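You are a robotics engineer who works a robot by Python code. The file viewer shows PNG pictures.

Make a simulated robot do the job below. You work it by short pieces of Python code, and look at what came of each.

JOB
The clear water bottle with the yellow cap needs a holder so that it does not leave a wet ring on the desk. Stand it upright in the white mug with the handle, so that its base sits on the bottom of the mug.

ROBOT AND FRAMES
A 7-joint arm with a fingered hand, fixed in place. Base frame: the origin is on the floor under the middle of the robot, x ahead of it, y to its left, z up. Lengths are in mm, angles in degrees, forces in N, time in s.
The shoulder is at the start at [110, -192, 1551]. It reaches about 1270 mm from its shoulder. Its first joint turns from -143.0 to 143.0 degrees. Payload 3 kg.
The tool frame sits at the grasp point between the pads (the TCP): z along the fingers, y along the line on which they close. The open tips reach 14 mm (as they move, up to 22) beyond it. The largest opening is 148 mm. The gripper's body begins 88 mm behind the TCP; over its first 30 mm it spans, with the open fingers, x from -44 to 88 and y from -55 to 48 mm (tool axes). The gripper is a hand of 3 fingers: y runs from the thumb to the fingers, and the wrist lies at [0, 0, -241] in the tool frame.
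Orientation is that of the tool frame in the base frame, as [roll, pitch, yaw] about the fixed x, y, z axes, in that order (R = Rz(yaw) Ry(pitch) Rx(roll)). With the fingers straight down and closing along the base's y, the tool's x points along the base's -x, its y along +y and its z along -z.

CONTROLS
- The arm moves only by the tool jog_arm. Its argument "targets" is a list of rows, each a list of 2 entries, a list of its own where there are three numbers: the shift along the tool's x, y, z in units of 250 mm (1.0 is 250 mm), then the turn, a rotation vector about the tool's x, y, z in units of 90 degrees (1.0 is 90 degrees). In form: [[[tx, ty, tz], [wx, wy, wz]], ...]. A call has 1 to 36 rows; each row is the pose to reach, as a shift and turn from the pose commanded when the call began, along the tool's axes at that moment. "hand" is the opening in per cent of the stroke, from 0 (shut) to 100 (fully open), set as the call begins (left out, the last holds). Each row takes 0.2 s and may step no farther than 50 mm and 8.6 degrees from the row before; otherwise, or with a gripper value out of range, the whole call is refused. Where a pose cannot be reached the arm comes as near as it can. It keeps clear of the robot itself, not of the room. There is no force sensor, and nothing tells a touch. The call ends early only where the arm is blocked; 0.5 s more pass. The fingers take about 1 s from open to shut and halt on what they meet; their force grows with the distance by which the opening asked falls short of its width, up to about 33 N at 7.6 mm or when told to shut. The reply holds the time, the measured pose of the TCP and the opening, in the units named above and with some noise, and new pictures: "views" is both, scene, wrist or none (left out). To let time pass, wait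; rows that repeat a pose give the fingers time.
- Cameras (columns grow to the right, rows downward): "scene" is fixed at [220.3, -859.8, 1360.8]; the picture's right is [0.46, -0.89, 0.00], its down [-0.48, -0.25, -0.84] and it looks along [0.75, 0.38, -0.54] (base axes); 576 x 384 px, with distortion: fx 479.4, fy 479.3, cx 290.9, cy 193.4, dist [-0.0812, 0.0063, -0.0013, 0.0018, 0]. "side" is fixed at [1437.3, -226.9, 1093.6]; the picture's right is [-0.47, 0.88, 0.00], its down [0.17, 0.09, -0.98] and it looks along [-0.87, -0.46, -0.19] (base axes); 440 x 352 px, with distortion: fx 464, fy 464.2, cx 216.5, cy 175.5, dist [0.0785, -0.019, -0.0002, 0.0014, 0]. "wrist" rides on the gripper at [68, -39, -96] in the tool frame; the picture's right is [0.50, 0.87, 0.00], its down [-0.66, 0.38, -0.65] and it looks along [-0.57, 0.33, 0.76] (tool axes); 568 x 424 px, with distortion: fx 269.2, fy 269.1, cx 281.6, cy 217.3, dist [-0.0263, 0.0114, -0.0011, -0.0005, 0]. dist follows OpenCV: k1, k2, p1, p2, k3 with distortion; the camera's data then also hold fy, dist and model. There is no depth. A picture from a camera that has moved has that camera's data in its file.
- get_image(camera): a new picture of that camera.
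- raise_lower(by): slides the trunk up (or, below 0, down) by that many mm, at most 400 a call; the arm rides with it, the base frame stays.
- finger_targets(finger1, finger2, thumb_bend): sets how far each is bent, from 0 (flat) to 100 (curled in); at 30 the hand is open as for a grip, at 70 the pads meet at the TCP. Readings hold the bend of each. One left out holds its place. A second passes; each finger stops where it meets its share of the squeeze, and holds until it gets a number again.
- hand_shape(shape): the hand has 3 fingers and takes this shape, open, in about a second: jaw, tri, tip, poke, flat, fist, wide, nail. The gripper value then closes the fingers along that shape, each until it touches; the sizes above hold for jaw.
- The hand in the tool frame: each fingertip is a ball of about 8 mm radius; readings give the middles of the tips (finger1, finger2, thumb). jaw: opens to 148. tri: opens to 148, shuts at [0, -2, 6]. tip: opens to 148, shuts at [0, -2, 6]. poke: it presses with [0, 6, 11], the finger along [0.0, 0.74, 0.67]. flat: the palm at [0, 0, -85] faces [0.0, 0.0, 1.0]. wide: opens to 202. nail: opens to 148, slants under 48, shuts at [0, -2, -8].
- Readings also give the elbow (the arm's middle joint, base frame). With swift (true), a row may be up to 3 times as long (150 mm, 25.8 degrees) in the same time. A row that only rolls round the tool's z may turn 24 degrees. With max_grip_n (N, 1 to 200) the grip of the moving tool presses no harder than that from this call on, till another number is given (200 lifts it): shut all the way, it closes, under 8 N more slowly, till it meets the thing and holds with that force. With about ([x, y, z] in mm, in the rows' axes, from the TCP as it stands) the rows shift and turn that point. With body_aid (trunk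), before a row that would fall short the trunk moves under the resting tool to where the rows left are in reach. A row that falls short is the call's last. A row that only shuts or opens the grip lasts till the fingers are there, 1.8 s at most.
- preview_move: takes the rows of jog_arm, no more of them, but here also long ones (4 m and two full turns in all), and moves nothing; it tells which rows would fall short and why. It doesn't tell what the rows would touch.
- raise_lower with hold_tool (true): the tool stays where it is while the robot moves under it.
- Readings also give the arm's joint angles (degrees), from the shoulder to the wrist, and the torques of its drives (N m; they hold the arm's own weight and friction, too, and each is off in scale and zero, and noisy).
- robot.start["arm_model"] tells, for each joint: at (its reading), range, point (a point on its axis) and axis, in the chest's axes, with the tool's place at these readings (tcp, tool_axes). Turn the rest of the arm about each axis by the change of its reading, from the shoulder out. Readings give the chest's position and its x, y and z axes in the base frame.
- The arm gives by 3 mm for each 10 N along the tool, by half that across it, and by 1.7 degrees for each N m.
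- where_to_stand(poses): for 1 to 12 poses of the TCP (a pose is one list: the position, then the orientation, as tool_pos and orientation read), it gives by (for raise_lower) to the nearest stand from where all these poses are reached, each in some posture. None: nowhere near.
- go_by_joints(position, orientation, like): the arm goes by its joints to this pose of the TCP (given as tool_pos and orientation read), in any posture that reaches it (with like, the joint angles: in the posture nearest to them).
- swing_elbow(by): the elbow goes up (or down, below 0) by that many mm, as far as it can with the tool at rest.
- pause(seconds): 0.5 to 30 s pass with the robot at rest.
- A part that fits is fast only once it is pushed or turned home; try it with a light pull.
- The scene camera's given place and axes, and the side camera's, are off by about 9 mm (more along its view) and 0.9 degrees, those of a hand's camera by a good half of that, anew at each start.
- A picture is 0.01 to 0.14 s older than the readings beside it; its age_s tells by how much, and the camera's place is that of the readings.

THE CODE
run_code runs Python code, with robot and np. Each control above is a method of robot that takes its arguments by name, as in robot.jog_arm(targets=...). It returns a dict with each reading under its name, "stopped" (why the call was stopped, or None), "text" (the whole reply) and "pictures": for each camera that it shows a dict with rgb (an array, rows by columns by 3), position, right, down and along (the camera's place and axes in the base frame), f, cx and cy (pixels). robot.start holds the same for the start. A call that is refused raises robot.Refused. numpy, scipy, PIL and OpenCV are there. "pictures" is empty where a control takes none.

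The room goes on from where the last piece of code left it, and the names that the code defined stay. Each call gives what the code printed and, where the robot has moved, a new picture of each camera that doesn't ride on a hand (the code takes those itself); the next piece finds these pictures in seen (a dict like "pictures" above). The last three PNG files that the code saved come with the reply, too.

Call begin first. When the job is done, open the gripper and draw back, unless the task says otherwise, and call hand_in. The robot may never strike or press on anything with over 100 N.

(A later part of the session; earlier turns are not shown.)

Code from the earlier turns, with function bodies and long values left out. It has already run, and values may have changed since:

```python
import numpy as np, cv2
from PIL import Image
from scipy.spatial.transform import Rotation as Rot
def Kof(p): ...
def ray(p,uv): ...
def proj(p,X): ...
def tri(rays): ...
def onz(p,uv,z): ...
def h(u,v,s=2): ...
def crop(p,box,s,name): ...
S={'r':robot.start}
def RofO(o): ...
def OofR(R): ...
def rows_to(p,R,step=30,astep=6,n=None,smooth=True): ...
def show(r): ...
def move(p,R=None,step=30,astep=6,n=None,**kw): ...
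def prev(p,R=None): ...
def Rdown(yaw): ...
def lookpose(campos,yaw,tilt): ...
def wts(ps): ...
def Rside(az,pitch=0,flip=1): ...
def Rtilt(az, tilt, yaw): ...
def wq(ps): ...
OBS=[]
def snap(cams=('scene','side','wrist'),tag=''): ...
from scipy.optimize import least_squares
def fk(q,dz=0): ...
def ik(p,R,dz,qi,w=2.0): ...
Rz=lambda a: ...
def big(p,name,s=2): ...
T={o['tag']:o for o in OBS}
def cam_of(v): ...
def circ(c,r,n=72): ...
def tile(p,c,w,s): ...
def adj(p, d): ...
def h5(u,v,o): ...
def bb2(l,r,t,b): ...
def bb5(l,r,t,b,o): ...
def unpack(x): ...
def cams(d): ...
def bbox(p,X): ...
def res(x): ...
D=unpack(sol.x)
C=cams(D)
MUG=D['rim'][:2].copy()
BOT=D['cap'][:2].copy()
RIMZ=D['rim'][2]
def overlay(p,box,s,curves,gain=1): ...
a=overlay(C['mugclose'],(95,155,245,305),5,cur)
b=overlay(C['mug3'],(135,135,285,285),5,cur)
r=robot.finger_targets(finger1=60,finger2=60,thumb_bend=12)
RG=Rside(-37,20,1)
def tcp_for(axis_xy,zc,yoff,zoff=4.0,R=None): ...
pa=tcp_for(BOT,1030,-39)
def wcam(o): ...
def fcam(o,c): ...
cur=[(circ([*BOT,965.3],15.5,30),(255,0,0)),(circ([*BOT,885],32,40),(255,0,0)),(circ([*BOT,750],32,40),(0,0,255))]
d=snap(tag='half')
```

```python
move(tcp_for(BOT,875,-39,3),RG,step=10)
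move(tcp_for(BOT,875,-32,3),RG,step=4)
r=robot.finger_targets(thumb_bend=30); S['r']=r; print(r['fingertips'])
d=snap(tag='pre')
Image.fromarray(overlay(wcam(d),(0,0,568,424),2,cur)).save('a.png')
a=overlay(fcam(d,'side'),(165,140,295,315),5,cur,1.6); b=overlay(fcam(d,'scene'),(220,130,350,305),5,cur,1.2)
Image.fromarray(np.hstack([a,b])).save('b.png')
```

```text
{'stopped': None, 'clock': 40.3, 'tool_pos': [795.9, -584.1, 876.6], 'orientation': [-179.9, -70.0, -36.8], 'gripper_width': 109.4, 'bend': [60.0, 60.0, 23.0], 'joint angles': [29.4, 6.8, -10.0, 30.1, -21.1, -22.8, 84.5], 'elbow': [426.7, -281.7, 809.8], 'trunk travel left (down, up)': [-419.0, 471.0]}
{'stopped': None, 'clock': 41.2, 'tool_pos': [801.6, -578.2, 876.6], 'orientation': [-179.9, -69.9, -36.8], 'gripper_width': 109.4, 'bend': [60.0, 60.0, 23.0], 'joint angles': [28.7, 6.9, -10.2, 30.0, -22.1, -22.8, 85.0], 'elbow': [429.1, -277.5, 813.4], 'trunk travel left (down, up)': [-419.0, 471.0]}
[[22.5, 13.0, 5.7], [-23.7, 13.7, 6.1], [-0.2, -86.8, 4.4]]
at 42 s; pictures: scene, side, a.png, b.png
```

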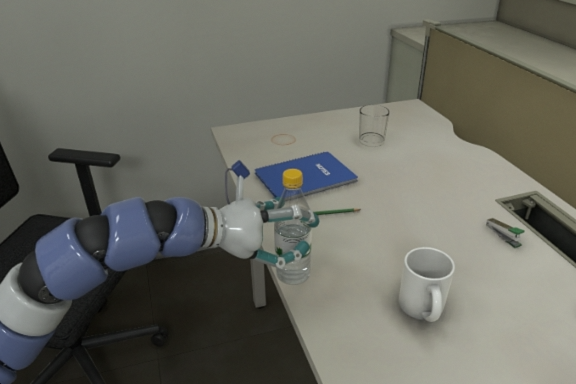

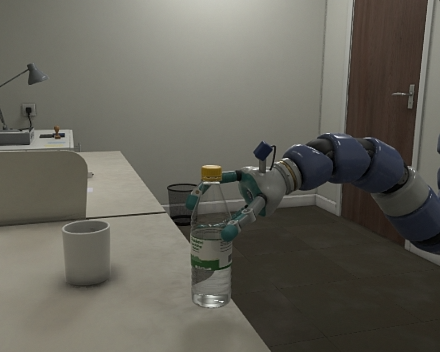

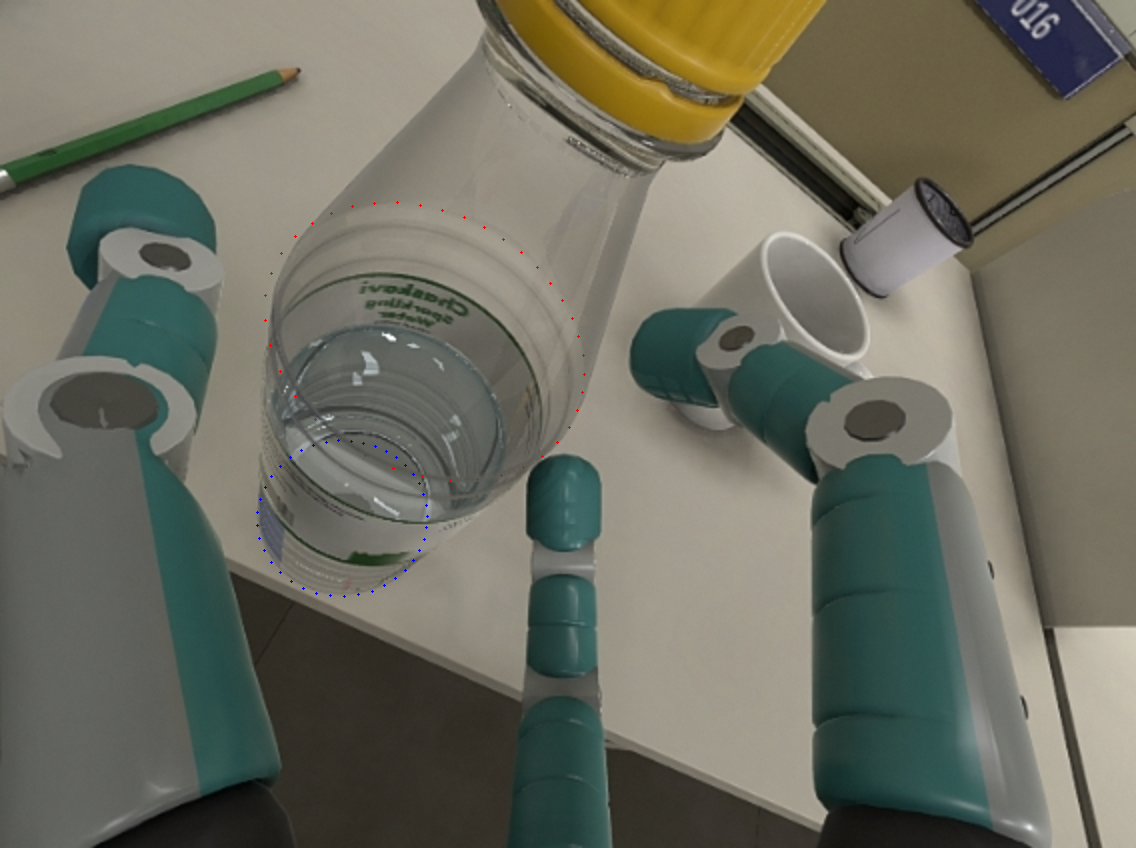

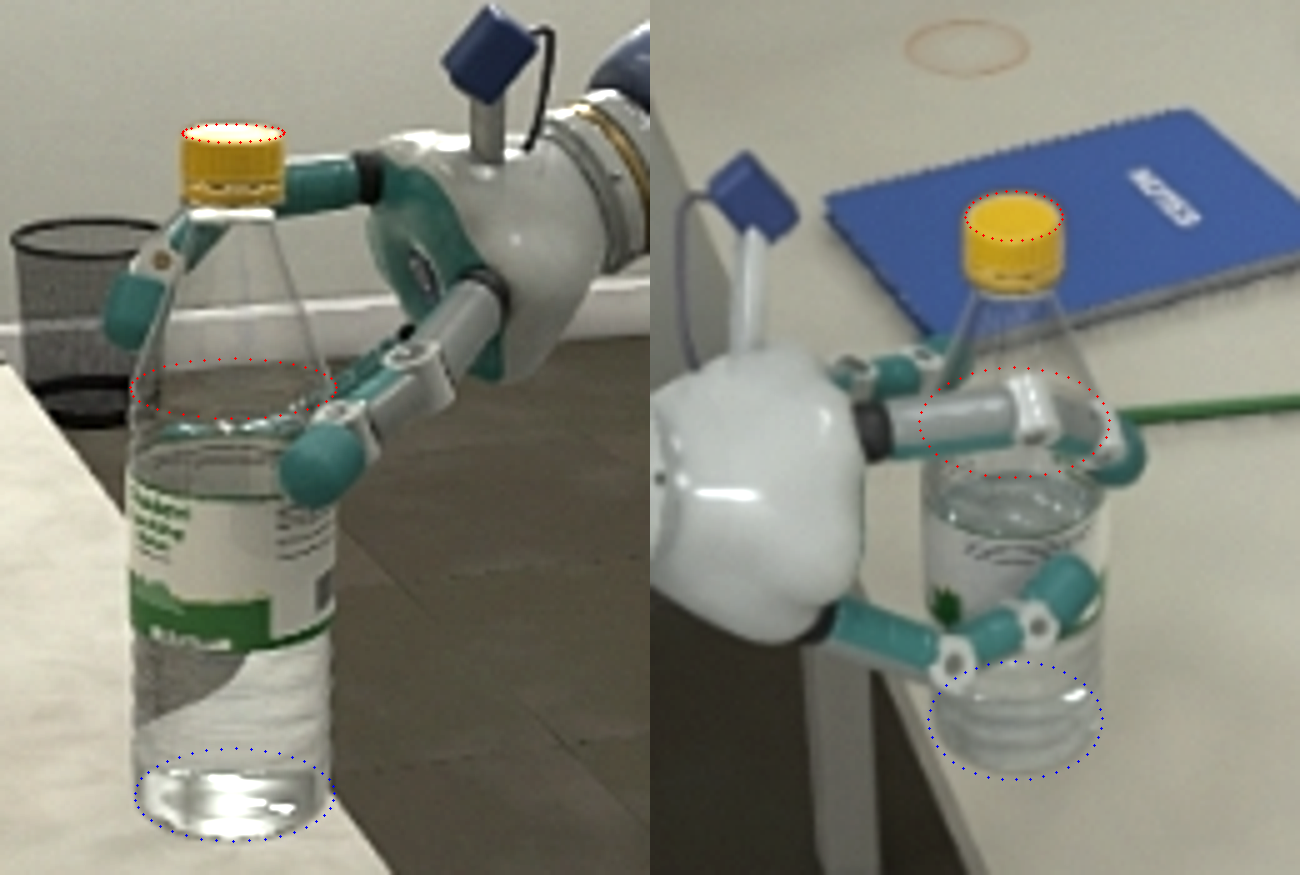

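```python
move(tcp_for(BOT,875,-30.5,3),RG,step=4)
r=robot.finger_targets(finger1=63,finger2=61,thumb_bend=35); S['r']=r; print(r['fingertips'],r['bend'])
d=snap(tag='pre2'); a=overlay(wcam(d),(0,0,568,424),1,[])
r=robot.finger_targets(finger1=70,finger2=70,thumb_bend=48); S['r']=r; print(r['text'])
d=snap(tag='grip')
Image.fromarray(overlay(wcam(d),(0,0,568,424),2,cur)).save('a.png')
a=overlay(fcam(d,'side'),(165,140,295,315),5,cur,1.6); b=overlay(fcam(d,'scene'),(220,130,350,305),5,cur,1.2)
Image.fromarray(np.hstack([a,b])).save('b.png')
```

```text
{'stopped': None, 'clock': 42.6, 'tool_pos': [801.1, -578.8, 877.3], 'orientation': [180.0, -69.9, -36.8], 'gripper_width': 87.4, 'bend': [60.0, 60.0, 31.0], 'joint angles': [28.6, 6.9, -10.2, 30.0, -22.2, -22.7, 85.0], 'elbow': [428.8, -277.5, 811.4], 'trunk travel left (down, up)': [-419.0, 471.0]}
[[19.4, 10.0, 5.8], [-21.6, 12.9, 6.2], [-0.2, -76.7, 5.7]] [63.0, 61.0, 36.0]
clock: 44.5
tool_pos: [800.7, -577.9, 875.8]
orientation: [-179.9, -70.0, -36.9]
gripper_width: 56.2
shape: fingers
bend: [62.0, 61.0, 46.0]
fingertips: [[15.5, 12.6, 10.1], [-16.2, 13.2, 11.2], [-0.2, -58.4, 6.7]]
joint angles: [28.6, 6.9, -10.2, 30.0, -22.3, -22.8, 85.1]
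joint torques: [0.71, 10.55, -1.32, -1.17, -0.2, -1.22, 0.01]
elbow: [433.1, -276.1, 811.0]
trunk travel left (down, up): [-419.0, 471.0]
chest position: [0.9, -1.0, 1215.8]
chest axes: [[1.0, 0.0, -0.0012], [0.0, 1.0, 0.0016], [0.0012, -0.0016, 1.0]]
at 45 s; pictures: scene, side, a.png, b.png
```

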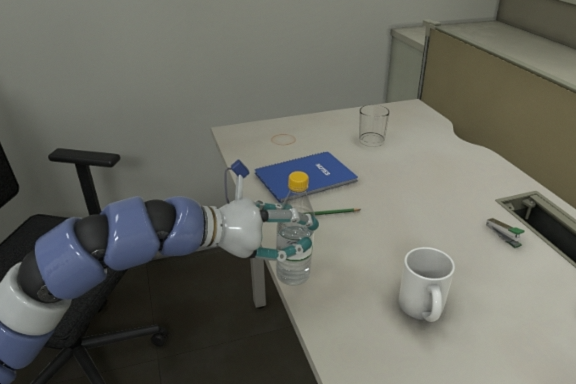

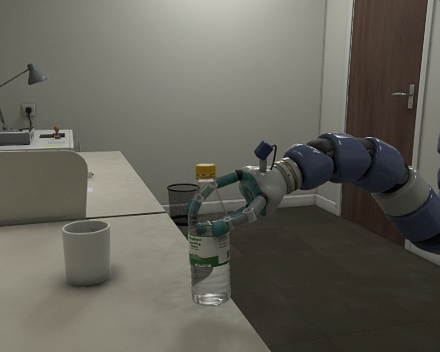

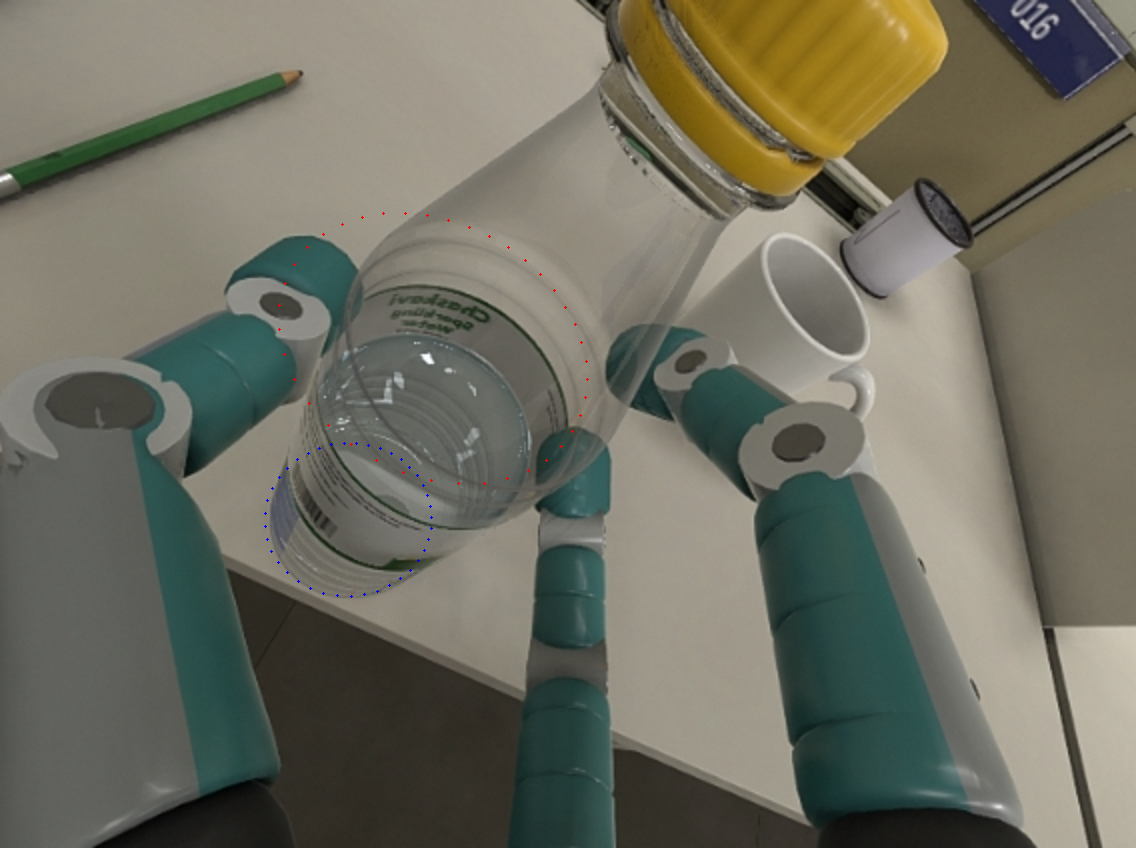

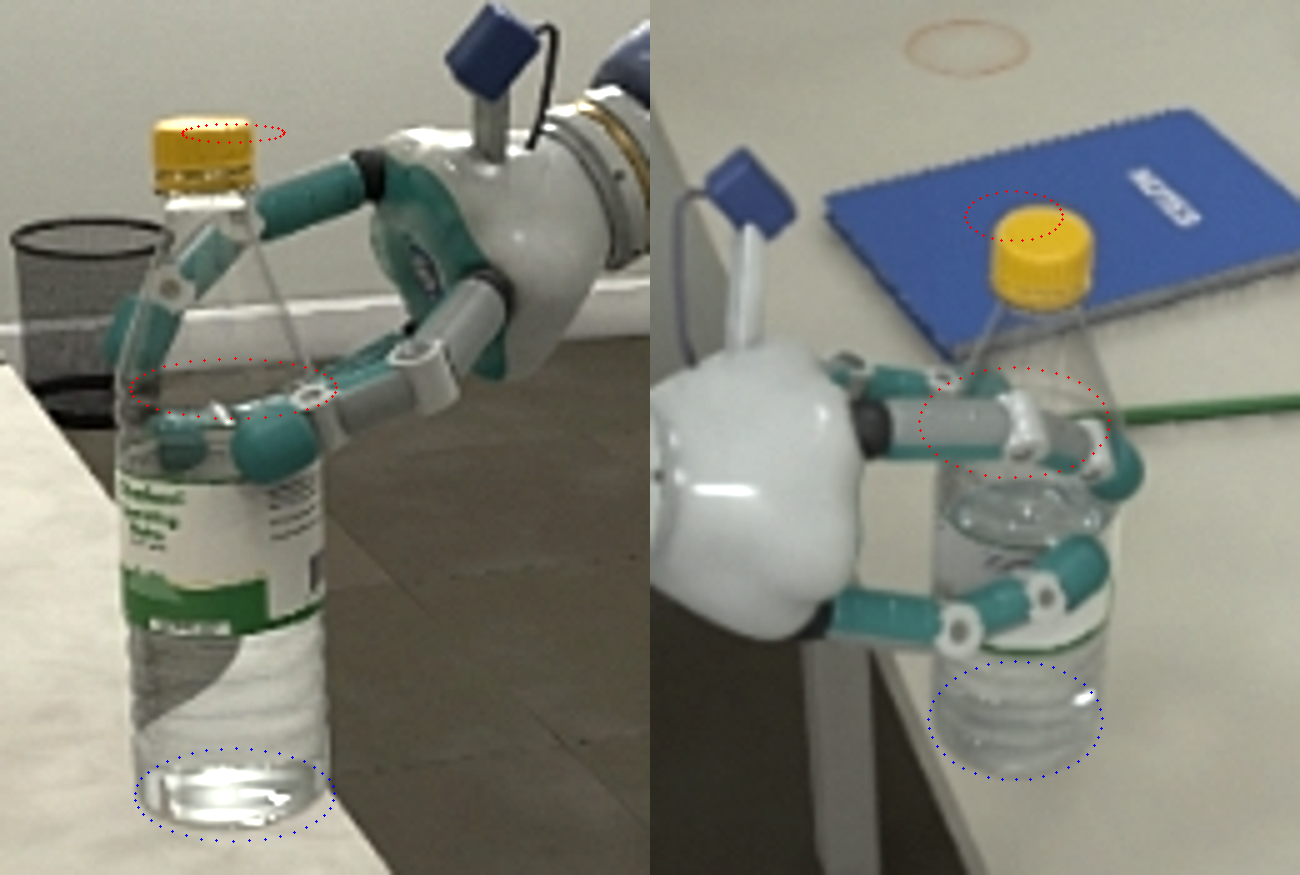

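```python
r=move(S['p']+[0,0,15],RG,step=3); print(r['fingertips'],r['joint torques'])
r=robot.pause(seconds=1.5); S['r']=r; print(r['fingertips'])
d=snap(tag='lift15')
Image.fromarray(overlay(wcam(d),(0,0,568,424),2,[])).save('a.png')
a=overlay(fcam(d,'side'),(165,140,295,315),5,cur,1.6); b=overlay(fcam(d,'scene'),(220,130,350,305),5,cur,1.2)
Image.fromarray(np.hstack([a,b])).save('b.png')
```

```text
{'stopped': None, 'clock': 46.0, 'tool_pos': [801.1, -577.8, 889.8], 'orientation': [179.5, -69.9, -36.5], 'gripper_width': 56.1, 'bend': [63.0, 60.0, 47.0], 'joint angles': [27.9, 7.3, -9.5, 30.4, -22.0, -23.7, 85.4], 'elbow': [437.3, -282.8, 818.8], 'trunk travel left (down, up)': [-419.0, 471.0]}
[[13.9, 12.8, 10.0], [-18.0, 14.4, 11.8], [-0.1, -55.8, 7.3]] [-0.37, 23.13, -1.85, 10.77, 0.07, 3.14, 0.09]
[[13.9, 12.8, 10.0], [-18.0, 14.4, 11.8], [-0.1, -55.8, 7.3]]
at 48 s; pictures: scene, side, a.png, b.png
```

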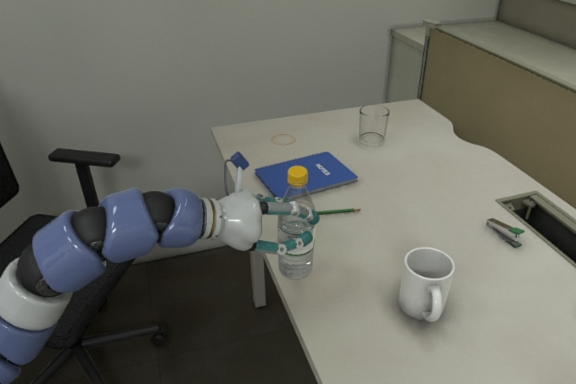

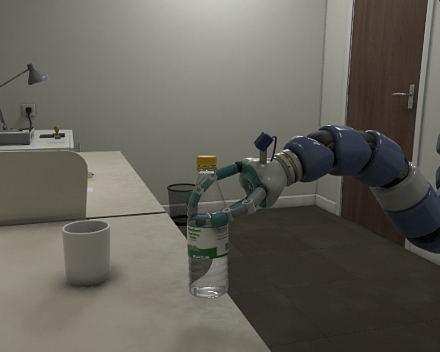

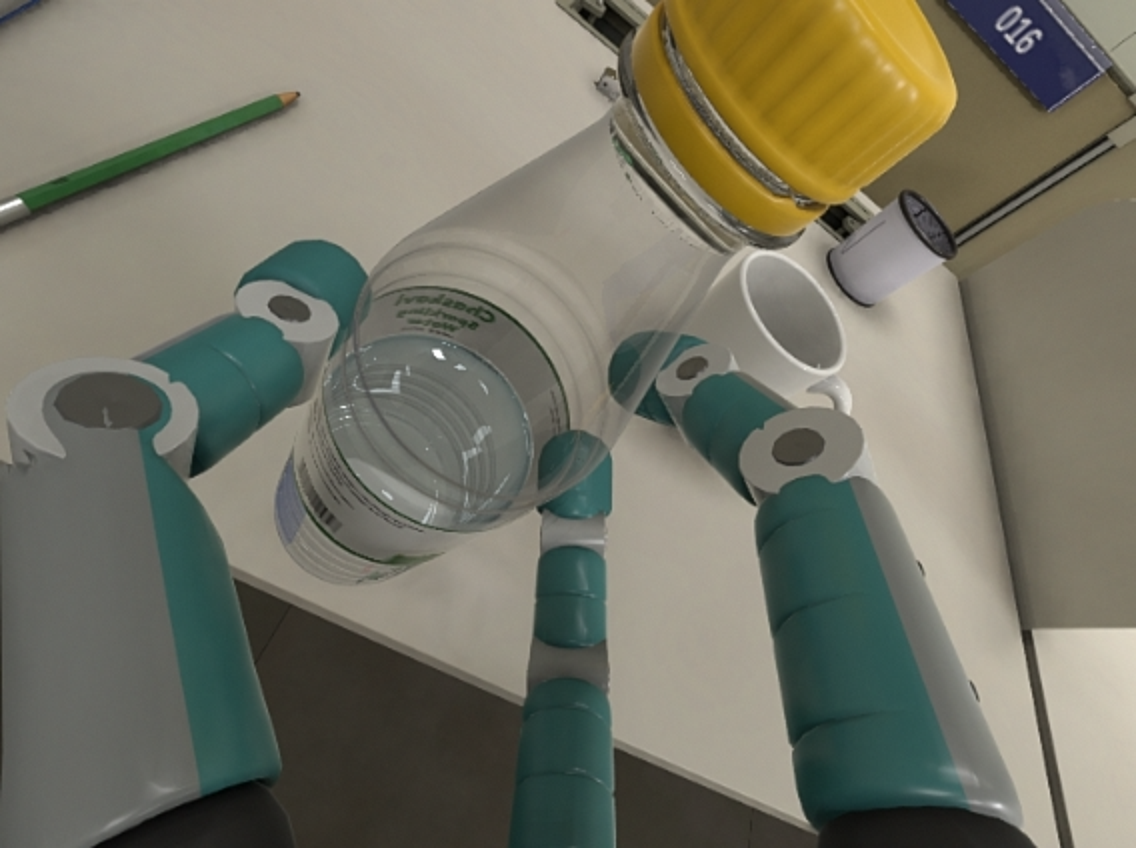

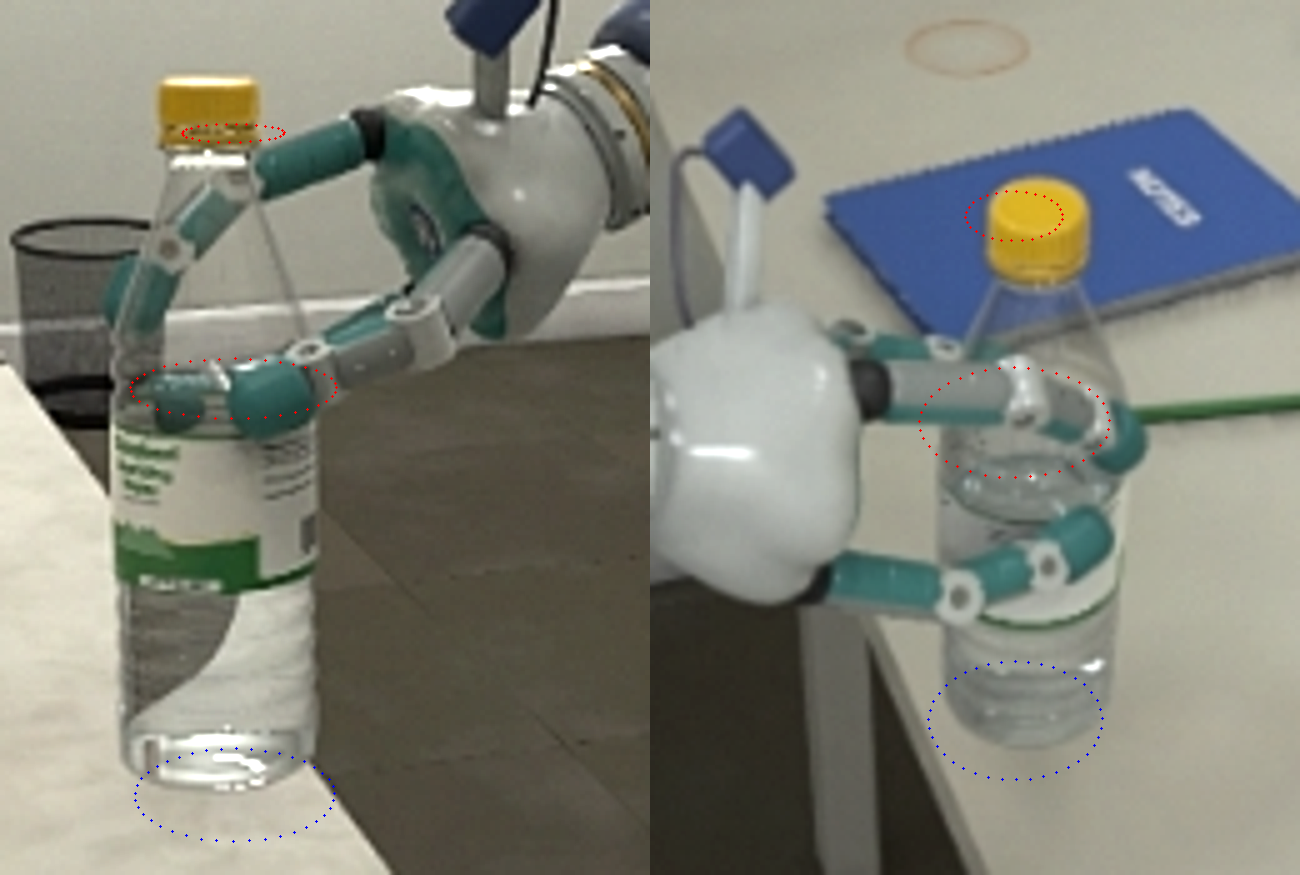

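```python
HB=215.3
def bframe(x):
    a=np.array([x[3],x[4],0])/1000.; a[2]=np.sqrt(1-a@a)
    e1=np.cross([0,1,0],a); e1/=np.linalg.norm(e1); return np.array(x[:3]),np.stack([e1,np.cross(a,e1),a],1)
def bpts(x,prof,n=72):
    b,M=bframe(x); return np.vstack([b+circ([0,0,hh],r,n)@M.T for hh,r in prof])
CAP=[(HB,13.5),(HB-2,15.4),(HB-19.6,15.4)]; BASE=[(0,26),(2.5,29.8),(8,31.8)]
def fitb(obs,x0):
    def f(x):
        r=[]
        for p,prof,b,w in obs: r+=list(np.nan_to_num((bbox(p,bpts(x,prof))-b)/w))
        return np.array(r)
    s=least_squares(f,x0,loss='soft_l1'); print('fit',s.x,'res',s.fun); return s.x
nan=np.nan
o=T['pre'] if 'pre' in T else None
T={o['tag']:o for o in OBS}
o=T['pre']; o1,o2=(165,140),(220,130)
xpre=fitb([(fcam(o,'side'),CAP,bb5(181,285,122,207,o1),.5),(fcam(o,'scene'),CAP,bb5(963-650,1065-650,191,295,o2),.5),
 (fcam(o,'side'),BASE,bb5(134,332,nan,840,o1),.7),(fcam(o,'scene'),BASE,bb5(930-650,1103-650,nan,774,o2),.7),(wcam(o),BASE,bb2(259,nan,nan,597),.7)],[*BOT,750,0,0])
o=T['lift15']
xb=fitb([(fcam(o,'side'),CAP,bb5(159,259,75,149,o1),.5),(fcam(o,'scene'),CAP,bb5(337,439,176,284,o2),.5),
 (fcam(o,'side'),BASE,bb5(121,318,nan,787,o1),.7),(fcam(o,'scene'),BASE,bb5(295,462,nan,746,o2),.7),(wcam(o),BASE,bb2(275,nan,nan,585),.7),(wcam(o),CAP,bb2(nan,957,nan,237),3)],[*BOT,765,0,0])
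def report(x,r):
    b,M=bframe(x); R=RofO(r['orientation']); p=np.array(r['tool_pos'])
    print('base in tool',R.T@(b-p),'axis in tool',R.T@M[:,2],'tilt',np.degrees(np.arccos(M[2,2])))
    for t in r['fingertips']:
        w=M.T@(p+R@np.array(t)-b); yy=M.T@R[:,1]; print('tip h',w[2].round(1),'rad',np.hypot(*w[:2]).round(1),'az',np.degrees(np.arctan2(w[1],w[0])).round(1))
report(xb,S['r'])
cur2=[(bpts(xb,CAP+BASE+[(135,32),(110,32)],40),(255,0,0))]
Image.fromarray(overlay(wcam(o),(0,0,568,424),2,cur2)).save('a.png')
a=overlay(fcam(o,'side'),(165,140,295,315),5,cur2,1.6); b=overlay(fcam(o,'scene'),(220,130,350,305),5,cur2,1.2)
Image.fromarray(np.hstack([a,b])).save('b.png')
```

```text
fit [ 820.3  -554.87  749.89    6.81    1.81] res [ 0.48 -0.6   1.07 -0.03  0.96 -1.31  1.53 -0.68  0.66  0.78  0.   -2.83
 -0.78 -0.64  0.   -0.33  0.61  0.    0.   -1.04]
fit [  861.23  -684.88   737.79  -396.6  -1179.65] res [0. 0. 0. 0. 0. 0. 0. 0. 0. 0. 0. 0. 0. 0. 0. 0. 0. 0. 0. 0. 0. 0. 0. 0.]
base in tool [-104.37   49.68  157.66] axis in tool [nan nan nan] tilt nan
tip h nan rad nan az nan
tip h nan rad nan az nan
tip h nan rad nan az nan
Traceback (most recent call last):
  File "code25", line 31, in <module>
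    Image.fromarray(overlay(wcam(o),(0,0,568,424),2,cur2)).save('a.png')
                    ~~~~~~~^^^^^^^^^^^^^^^^^^^^^^^^^^^^^^
  File "code19", line 8, in overlay
    for a in u: cv2.circle(im,(int(round(a[0])),int(round(a[1]))),1,col,-1)
                                   ~~~~~^^^^^^
ValueError: cannot convert float NaN to integer
at 48 s; pictures: none, as the robot has not moved
```

```python
def fitb(obs,x0):
    def f(x):
        r=[]
        for p,prof,b,w in obs:
            m=~np.isnan(b); r+=list(((bbox(p,bpts(x,prof))-b)/w)[m])
        return np.array(r)
    x0=np.array(x0,float); dd=np.array([30,30,30,200,200.])
    s=least_squares(f,x0,bounds=(x0-dd,x0+dd)); s=least_squares(f,s.x,bounds=(x0-dd,x0+dd),loss='soft_l1'); print('fit',s.x,'res',s.fun); return s.x
xb=fitb([(fcam(o,'side'),CAP,bb5(159,259,75,149,o1),.5),(fcam(o,'scene'),CAP,bb5(337,439,176,284,o2),.5),
 (fcam(o,'side'),BASE,bb5(121,318,nan,787,o1),.7),(fcam(o,'scene'),BASE,bb5(295,462,nan,746,o2),.7),(wcam(o),BASE,bb2(275,nan,nan,585),.7),(wcam(o),CAP,bb2(nan,957,nan,237),3)],[817,-561,765,-20,0])
report(xb,S['r'])
cur2=[(bpts(xb,CAP+BASE+[(135,32),(110,32)],40),(255,0,0))]
Image.fromarray(overlay(wcam(o),(0,0,568,424),2,cur2)).save('a.png')
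a=overlay(fcam(o,'side'),(165,140,295,315),5,cur2,1.6); b=overlay(fcam(o,'scene'),(220,130,350,305),5,cur2,1.2)
Image.fromarray(np.hstack([a,b])).save('b.png')
```

```text
fit [ 824.05 -558.56  764.76  -59.32  -46.58] res [-0.13  0.01 -0.17 -0.82  0.75 -0.29  0.6  -0.84 -0.37  0.29 -1.66 -1.3
  0.97 -0.54  0.02  0.05 -3.15  1.1 ]
base in tool [-115.09  -29.37   49.48] axis in tool [ 0.93  0.07 -0.36] tilt 4.325302258283861
tip h 137.3 rad 33.5 az -109.5
tip h 107.1 rad 35.9 az -126.6
tip h 120.1 rad 35.6 az 49.5
at 48 s; pictures: a.png, b.png
```

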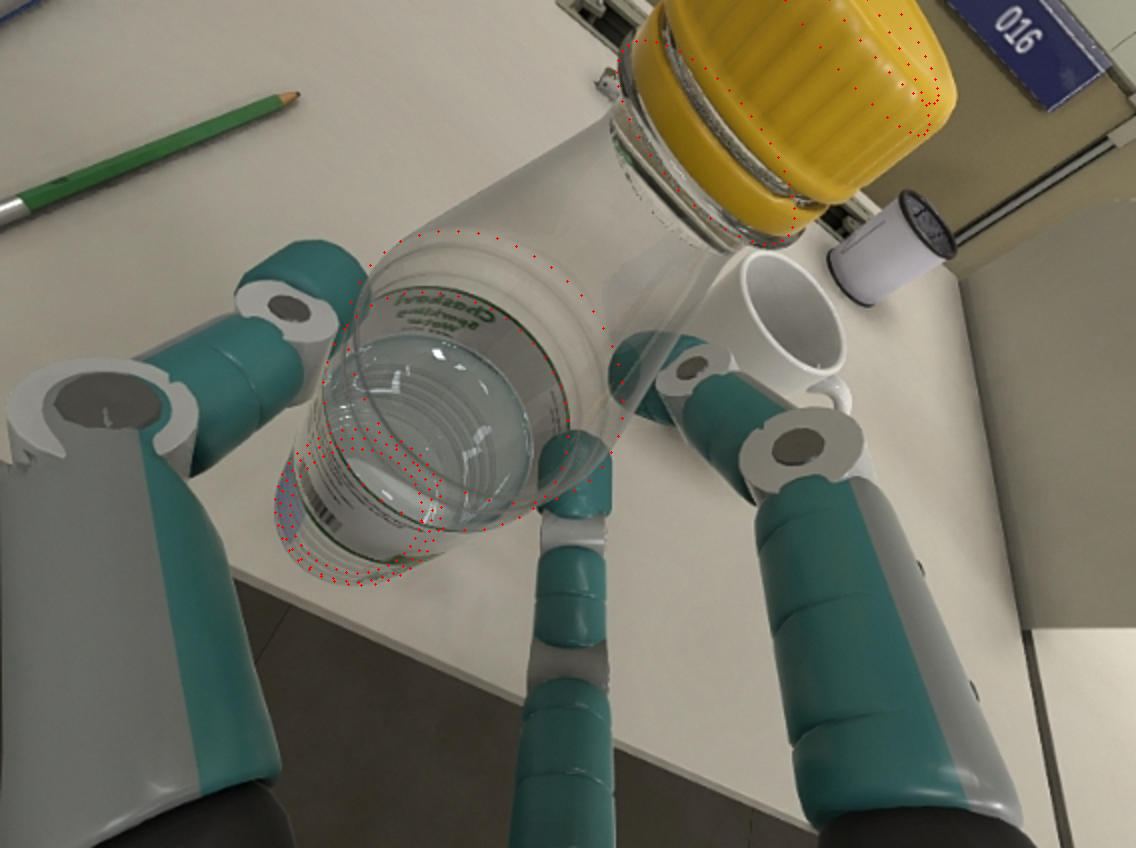

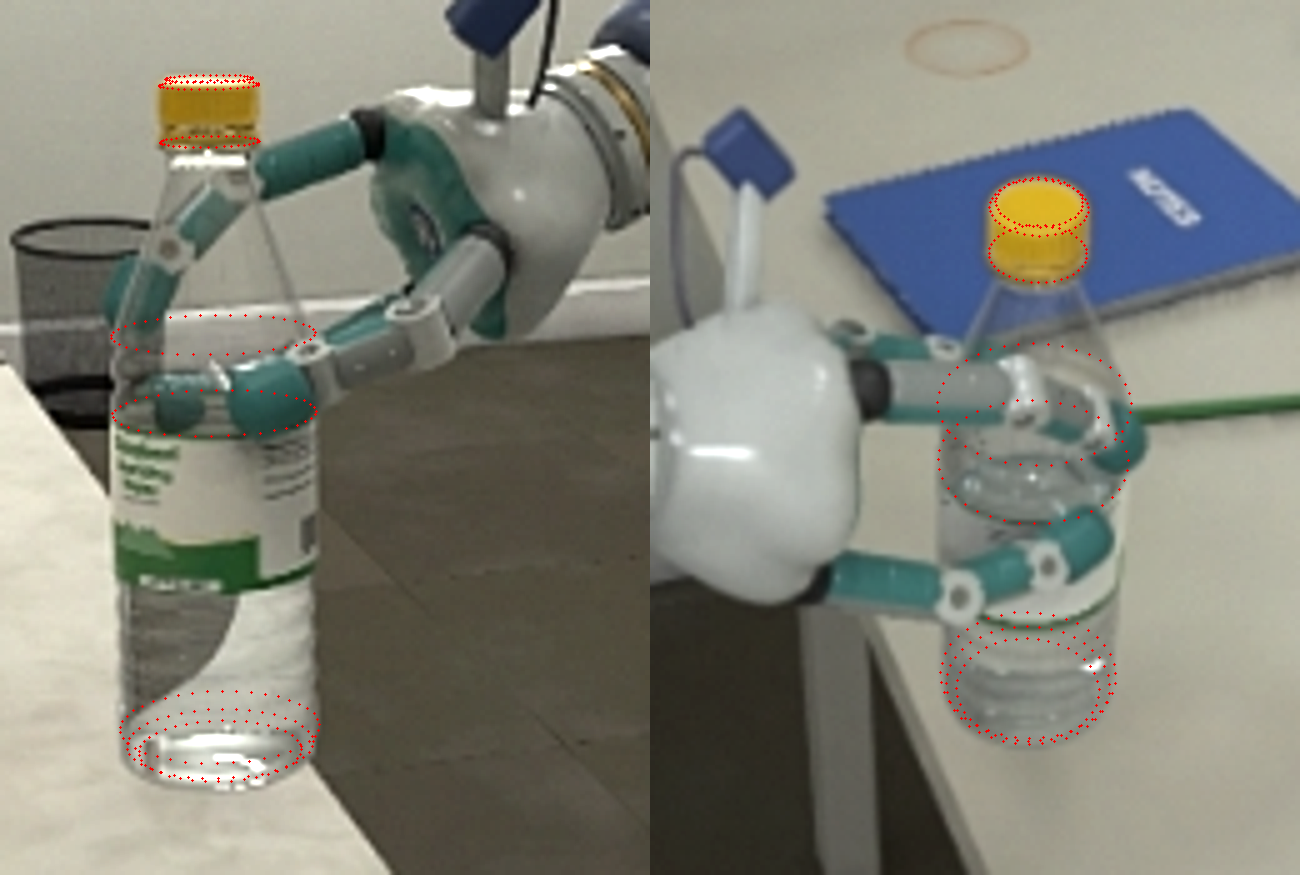

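```python
def inhand(x,r):
    b,M=bframe(x); R=RofO(r['orientation']); p=np.array(r['tool_pos']); return R.T@(b-p),R.T@M[:,2]
bT,aT=inhand(xb,S['r'])
def upright(R,aT):
    a=R@aT; v=np.cross(a,[0,0,1.]); return Rot.from_rotvec(v/np.linalg.norm(v)*np.arcsin(np.linalg.norm(v))).as_matrix()@R
RU=upright(RG,aT); print(OofR(RU))
def tcp_base(b,R=None): R=RU if R is None else R; return np.array(b,float)-R@bT
r=move(tcp_base([830,-575,885]),RU,step=8,astep=1); print(r['fingertips'])
prev(tcp_base([*MUG,885]),RU); prev(tcp_base([*MUG,754]),RU)
d=snap(tag='lifted')
def pred(r):
    R=RofO(r['orientation']); p=np.array(r['tool_pos']); a=R@aT; return np.r_[p+R@bT,a[:2]*1000]
cur2=[(bpts(pred(S['r']),CAP+BASE+[(135,32),(110,32)],40),(255,0,0))]
Image.fromarray(overlay(wcam(d),(0,0,568,424),2,cur2)).save('a.png')
```

```text
[168.33 -68.36 -26.09]
{'stopped': None, 'clock': 51.3, 'tool_pos': [813.7, -589.3, 1012.8], 'orientation': [167.9, -68.3, -25.4], 'gripper_width': 56.1, 'bend': [63.0, 60.0, 47.0], 'joint angles': [25.4, 11.9, -7.2, 31.1, -24.1, -29.7, 81.9], 'elbow': [489.5, -312.1, 907.2], 'trunk travel left (down, up)': [-419.0, 471.0]}
[[12.5, 13.9, 9.6], [-18.0, 14.4, 11.8], [-0.1, -55.8, 7.3]]
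every row is in reach
fingertips at the last pose, as now bent (base frame): [[837.0, -819.0, 1022.0], [829.0, -815.0, 993.0], [873.0, -759.0, 1006.0]]
every row is in reach
fingertips at the last pose, as now bent (base frame): [[837.0, -819.0, 891.0], [829.0, -815.0, 862.0], [873.0, -760.0, 875.0]]
at 51 s; pictures: scene, side, a.png
```

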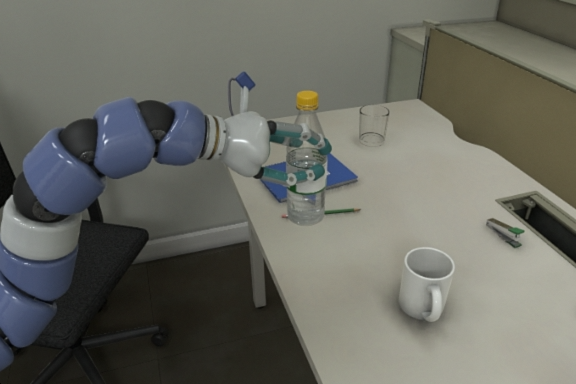

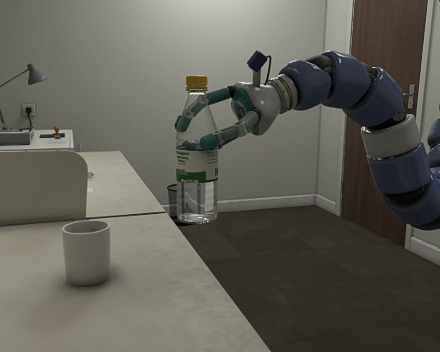

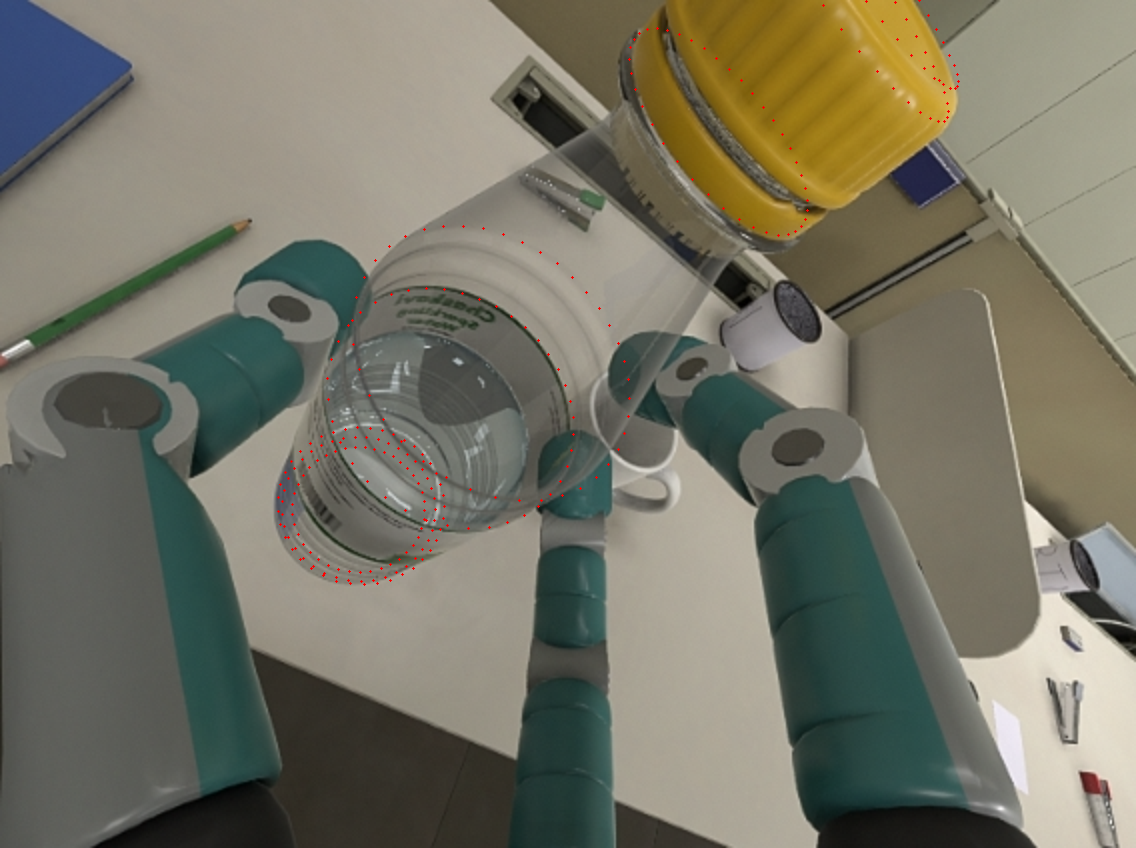

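```python
r=move(tcp_base([*MUG,885]),RU,step=12); print(r['fingertips'])
r=move(tcp_base([*MUG,860]),RU,step=6); print(r['fingertips'])
r=robot.pause(seconds=1); S['r']=r
d=snap(tag='hover'); print(pred(r))
cm=[(circ([*MUG,RIMZ],39.9,60),(0,0,255))]
cur2=[(bpts(pred(S['r']),CAP+BASE+[(135,32),(110,32)],40),(255,0,0))]
Image.fromarray(overlay(wcam(d),(100,170,280,330),6,cur2+cm)).save('a.png')
o1,o2=(35,85),(385,130)
a=overlay(fcam(d,'side'),(35,85,145,295),5,cur2+cm,1.6); b=overlay(fcam(d,'scene'),(385,130,495,340),5,cur2+cm,1.2)
Image.fromarray(np.hstack([a,b])).save('b.png')
```

```text
{'stopped': None, 'clock': 55.3, 'tool_pos': [834.3, -799.7, 1011.9], 'orientation': [168.0, -68.2, -25.5], 'gripper_width': 56.1, 'bend': [63.0, 60.0, 47.0], 'joint angles': [48.2, 16.8, -8.5, 22.5, -7.6, -24.0, 78.7], 'elbow': [480.4, -485.3, 949.9], 'trunk travel left (down, up)': [-419.0, 471.0]}
[[12.5, 13.9, 9.6], [-18.0, 14.4, 11.8], [-0.1, -55.8, 7.3]]
{'stopped': None, 'clock': 56.6, 'tool_pos': [833.6, -799.2, 989.2], 'orientation': [167.9, -68.3, -25.4], 'gripper_width': 56.1, 'bend': [63.0, 60.0, 47.0], 'joint angles': [48.2, 16.2, -8.4, 22.3, -7.3, -23.1, 78.5], 'elbow': [478.7, -478.9, 933.8], 'trunk travel left (down, up)': [-419.0, 471.0]}
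[[12.5, 13.9, 9.6], [-18.0, 14.4, 11.8], [-0.1, -55.8, 7.3]]
[ 848.7  -786.01  861.8     2.13    2.07]
at 58 s; pictures: scene, side, a.png, b.png
```

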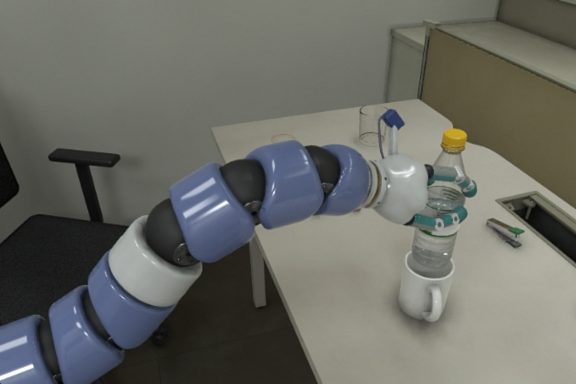

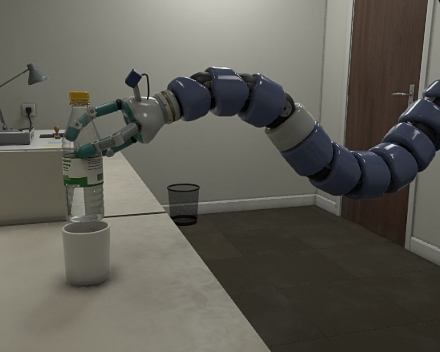

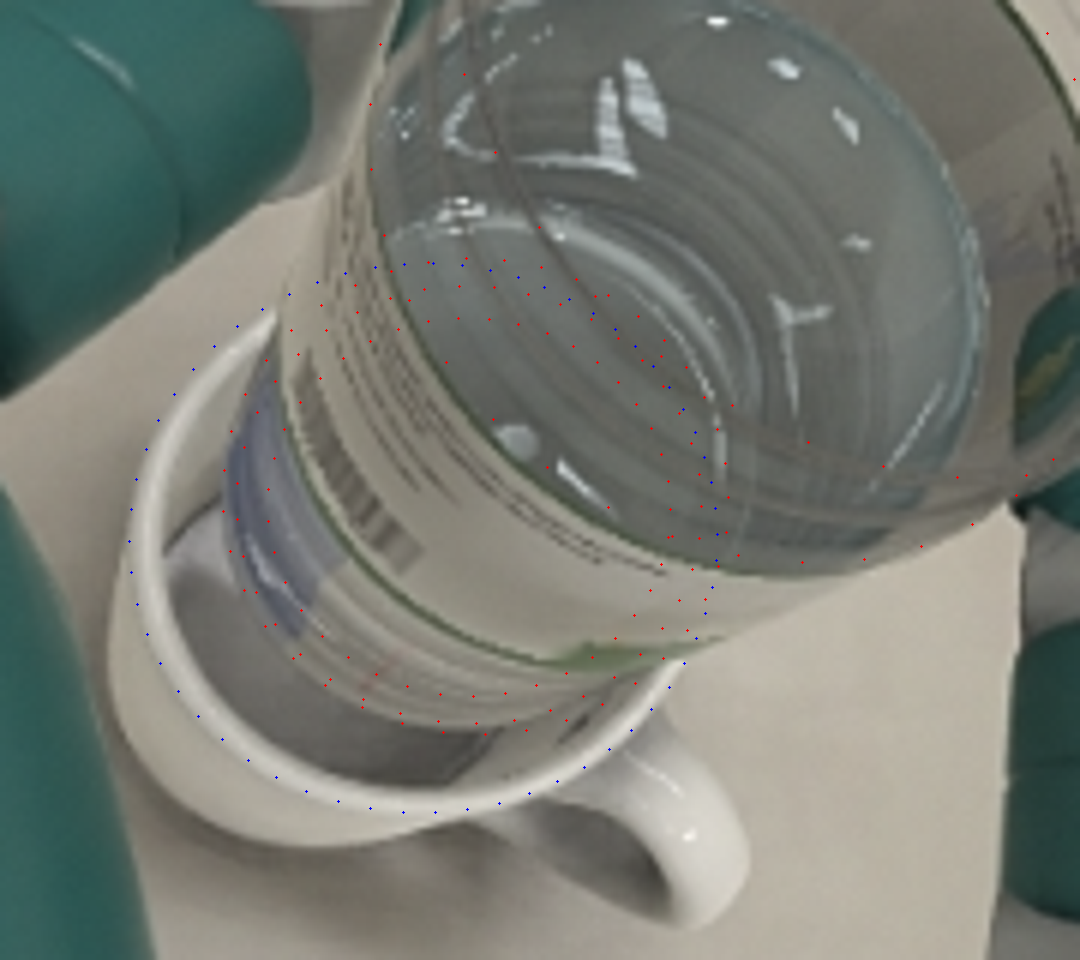

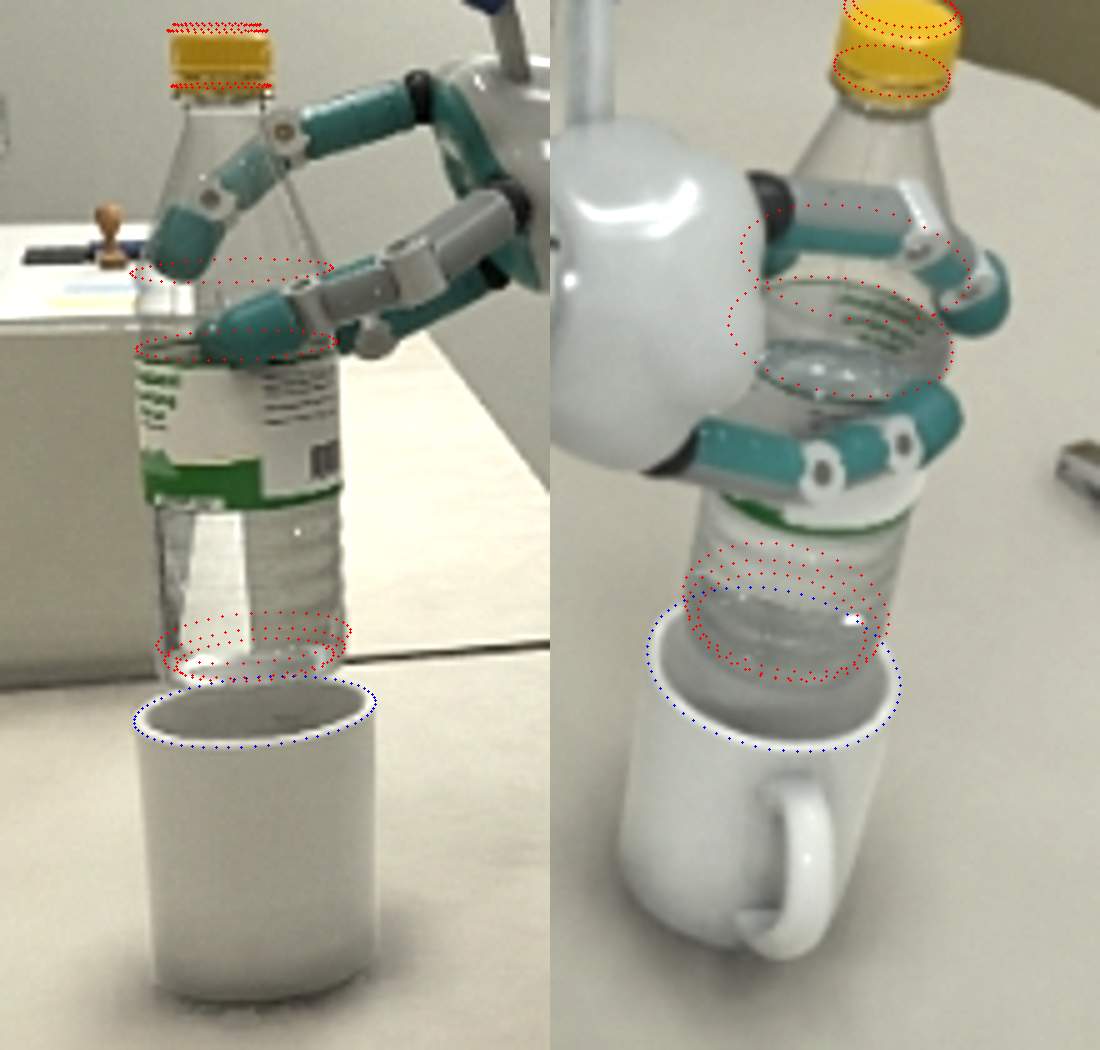

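```python
def bbs(l,r,t,b,o,s): return np.array([o[0]+(l+.5)/s-.5,o[0]+(r+.5)/s-.5,o[1]+(t+.5)/s-.5,o[1]+(b+.5)/s-.5])
xh=fitb([(fcam(d,'side'),CAP,bb5(171,272,33,98,o1),.5),(fcam(d,'scene'),CAP,bb5(283,412,nan,107,o2),.5),
 (fcam(d,'side'),BASE,bb5(157,349,nan,nan,o1),.7),(fcam(d,'scene'),BASE,bb5(135,340,nan,692,o2),.7),(wcam(d),BASE,bbs(223,nan,nan,729,(100,170),6),.7)],pred(S['r']))
print(MUG,S['p'],S['r']['tool_pos'])
```

```text
fit [ 849.4  -786.6   858.72   -7.09    2.35] res [-0.61 -0.18 -0.04 -0.49 -0.09 -0.58  0.92 -0.78 -0.36 -0.39 -0.33 -1.02
  0.23  0.45]
[ 849.76 -785.92] [ 834.23 -799.2   987.04] [833.5, -799.1, 988.9]
at 58 s; pictures: none, as the robot has not moved
```

```python
bT2,aT2=inhand(xh,S['r'])
def pred2(r):
    R=RofO(r['orientation']); p=np.array(r['tool_pos']); a=R@aT2; return np.r_[p+R@bT2,a[:2]*1000]
def check(tag):
    d=snap(tag=tag); x=pred2(S['r']); print('pred',x,S['r']['fingertips'],S['r']['joint torques'])
    cc=[(bpts(x,CAP+[(110,32)],40),(255,0,0))]+cm
    Image.fromarray(overlay(wcam(d),(60,130,340,370),4,cc)).save('a.png')
    a=overlay(fcam(d,'side'),(35,95,165,295),5,cc,1.5); b=overlay(fcam(d,'scene'),(370,135,500,335),5,cc,1.1)
    Image.fromarray(np.hstack([a,b])).save('b.png'); return d
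off=np.array([0.6,0.5,0])
move(tcp_base([*MUG,825])+off,RU,step=4)
d=check('in20')
```

```text
{'stopped': None, 'clock': 59.8, 'tool_pos': [834.6, -799.2, 952.6], 'orientation': [168.0, -68.2, -25.5], 'gripper_width': 56.1, 'bend': [63.0, 60.0, 47.0], 'joint angles': [48.2, 15.3, -8.3, 21.9, -7.0, -21.7, 78.2], 'elbow': [472.7, -476.2, 913.6], 'trunk travel left (down, up)': [-419.0, 471.0]}
pred [ 850.33 -786.53  822.41   -5.79    1.02] [[12.5, 13.9, 9.6], [-18.0, 14.4, 11.8], [-0.1, -55.8, 7.3]] [-0.16, 30.01, -2.96, 11.13, 0.21, 3.07, 0.13]
at 60 s; pictures: scene, side, a.png, b.png
```

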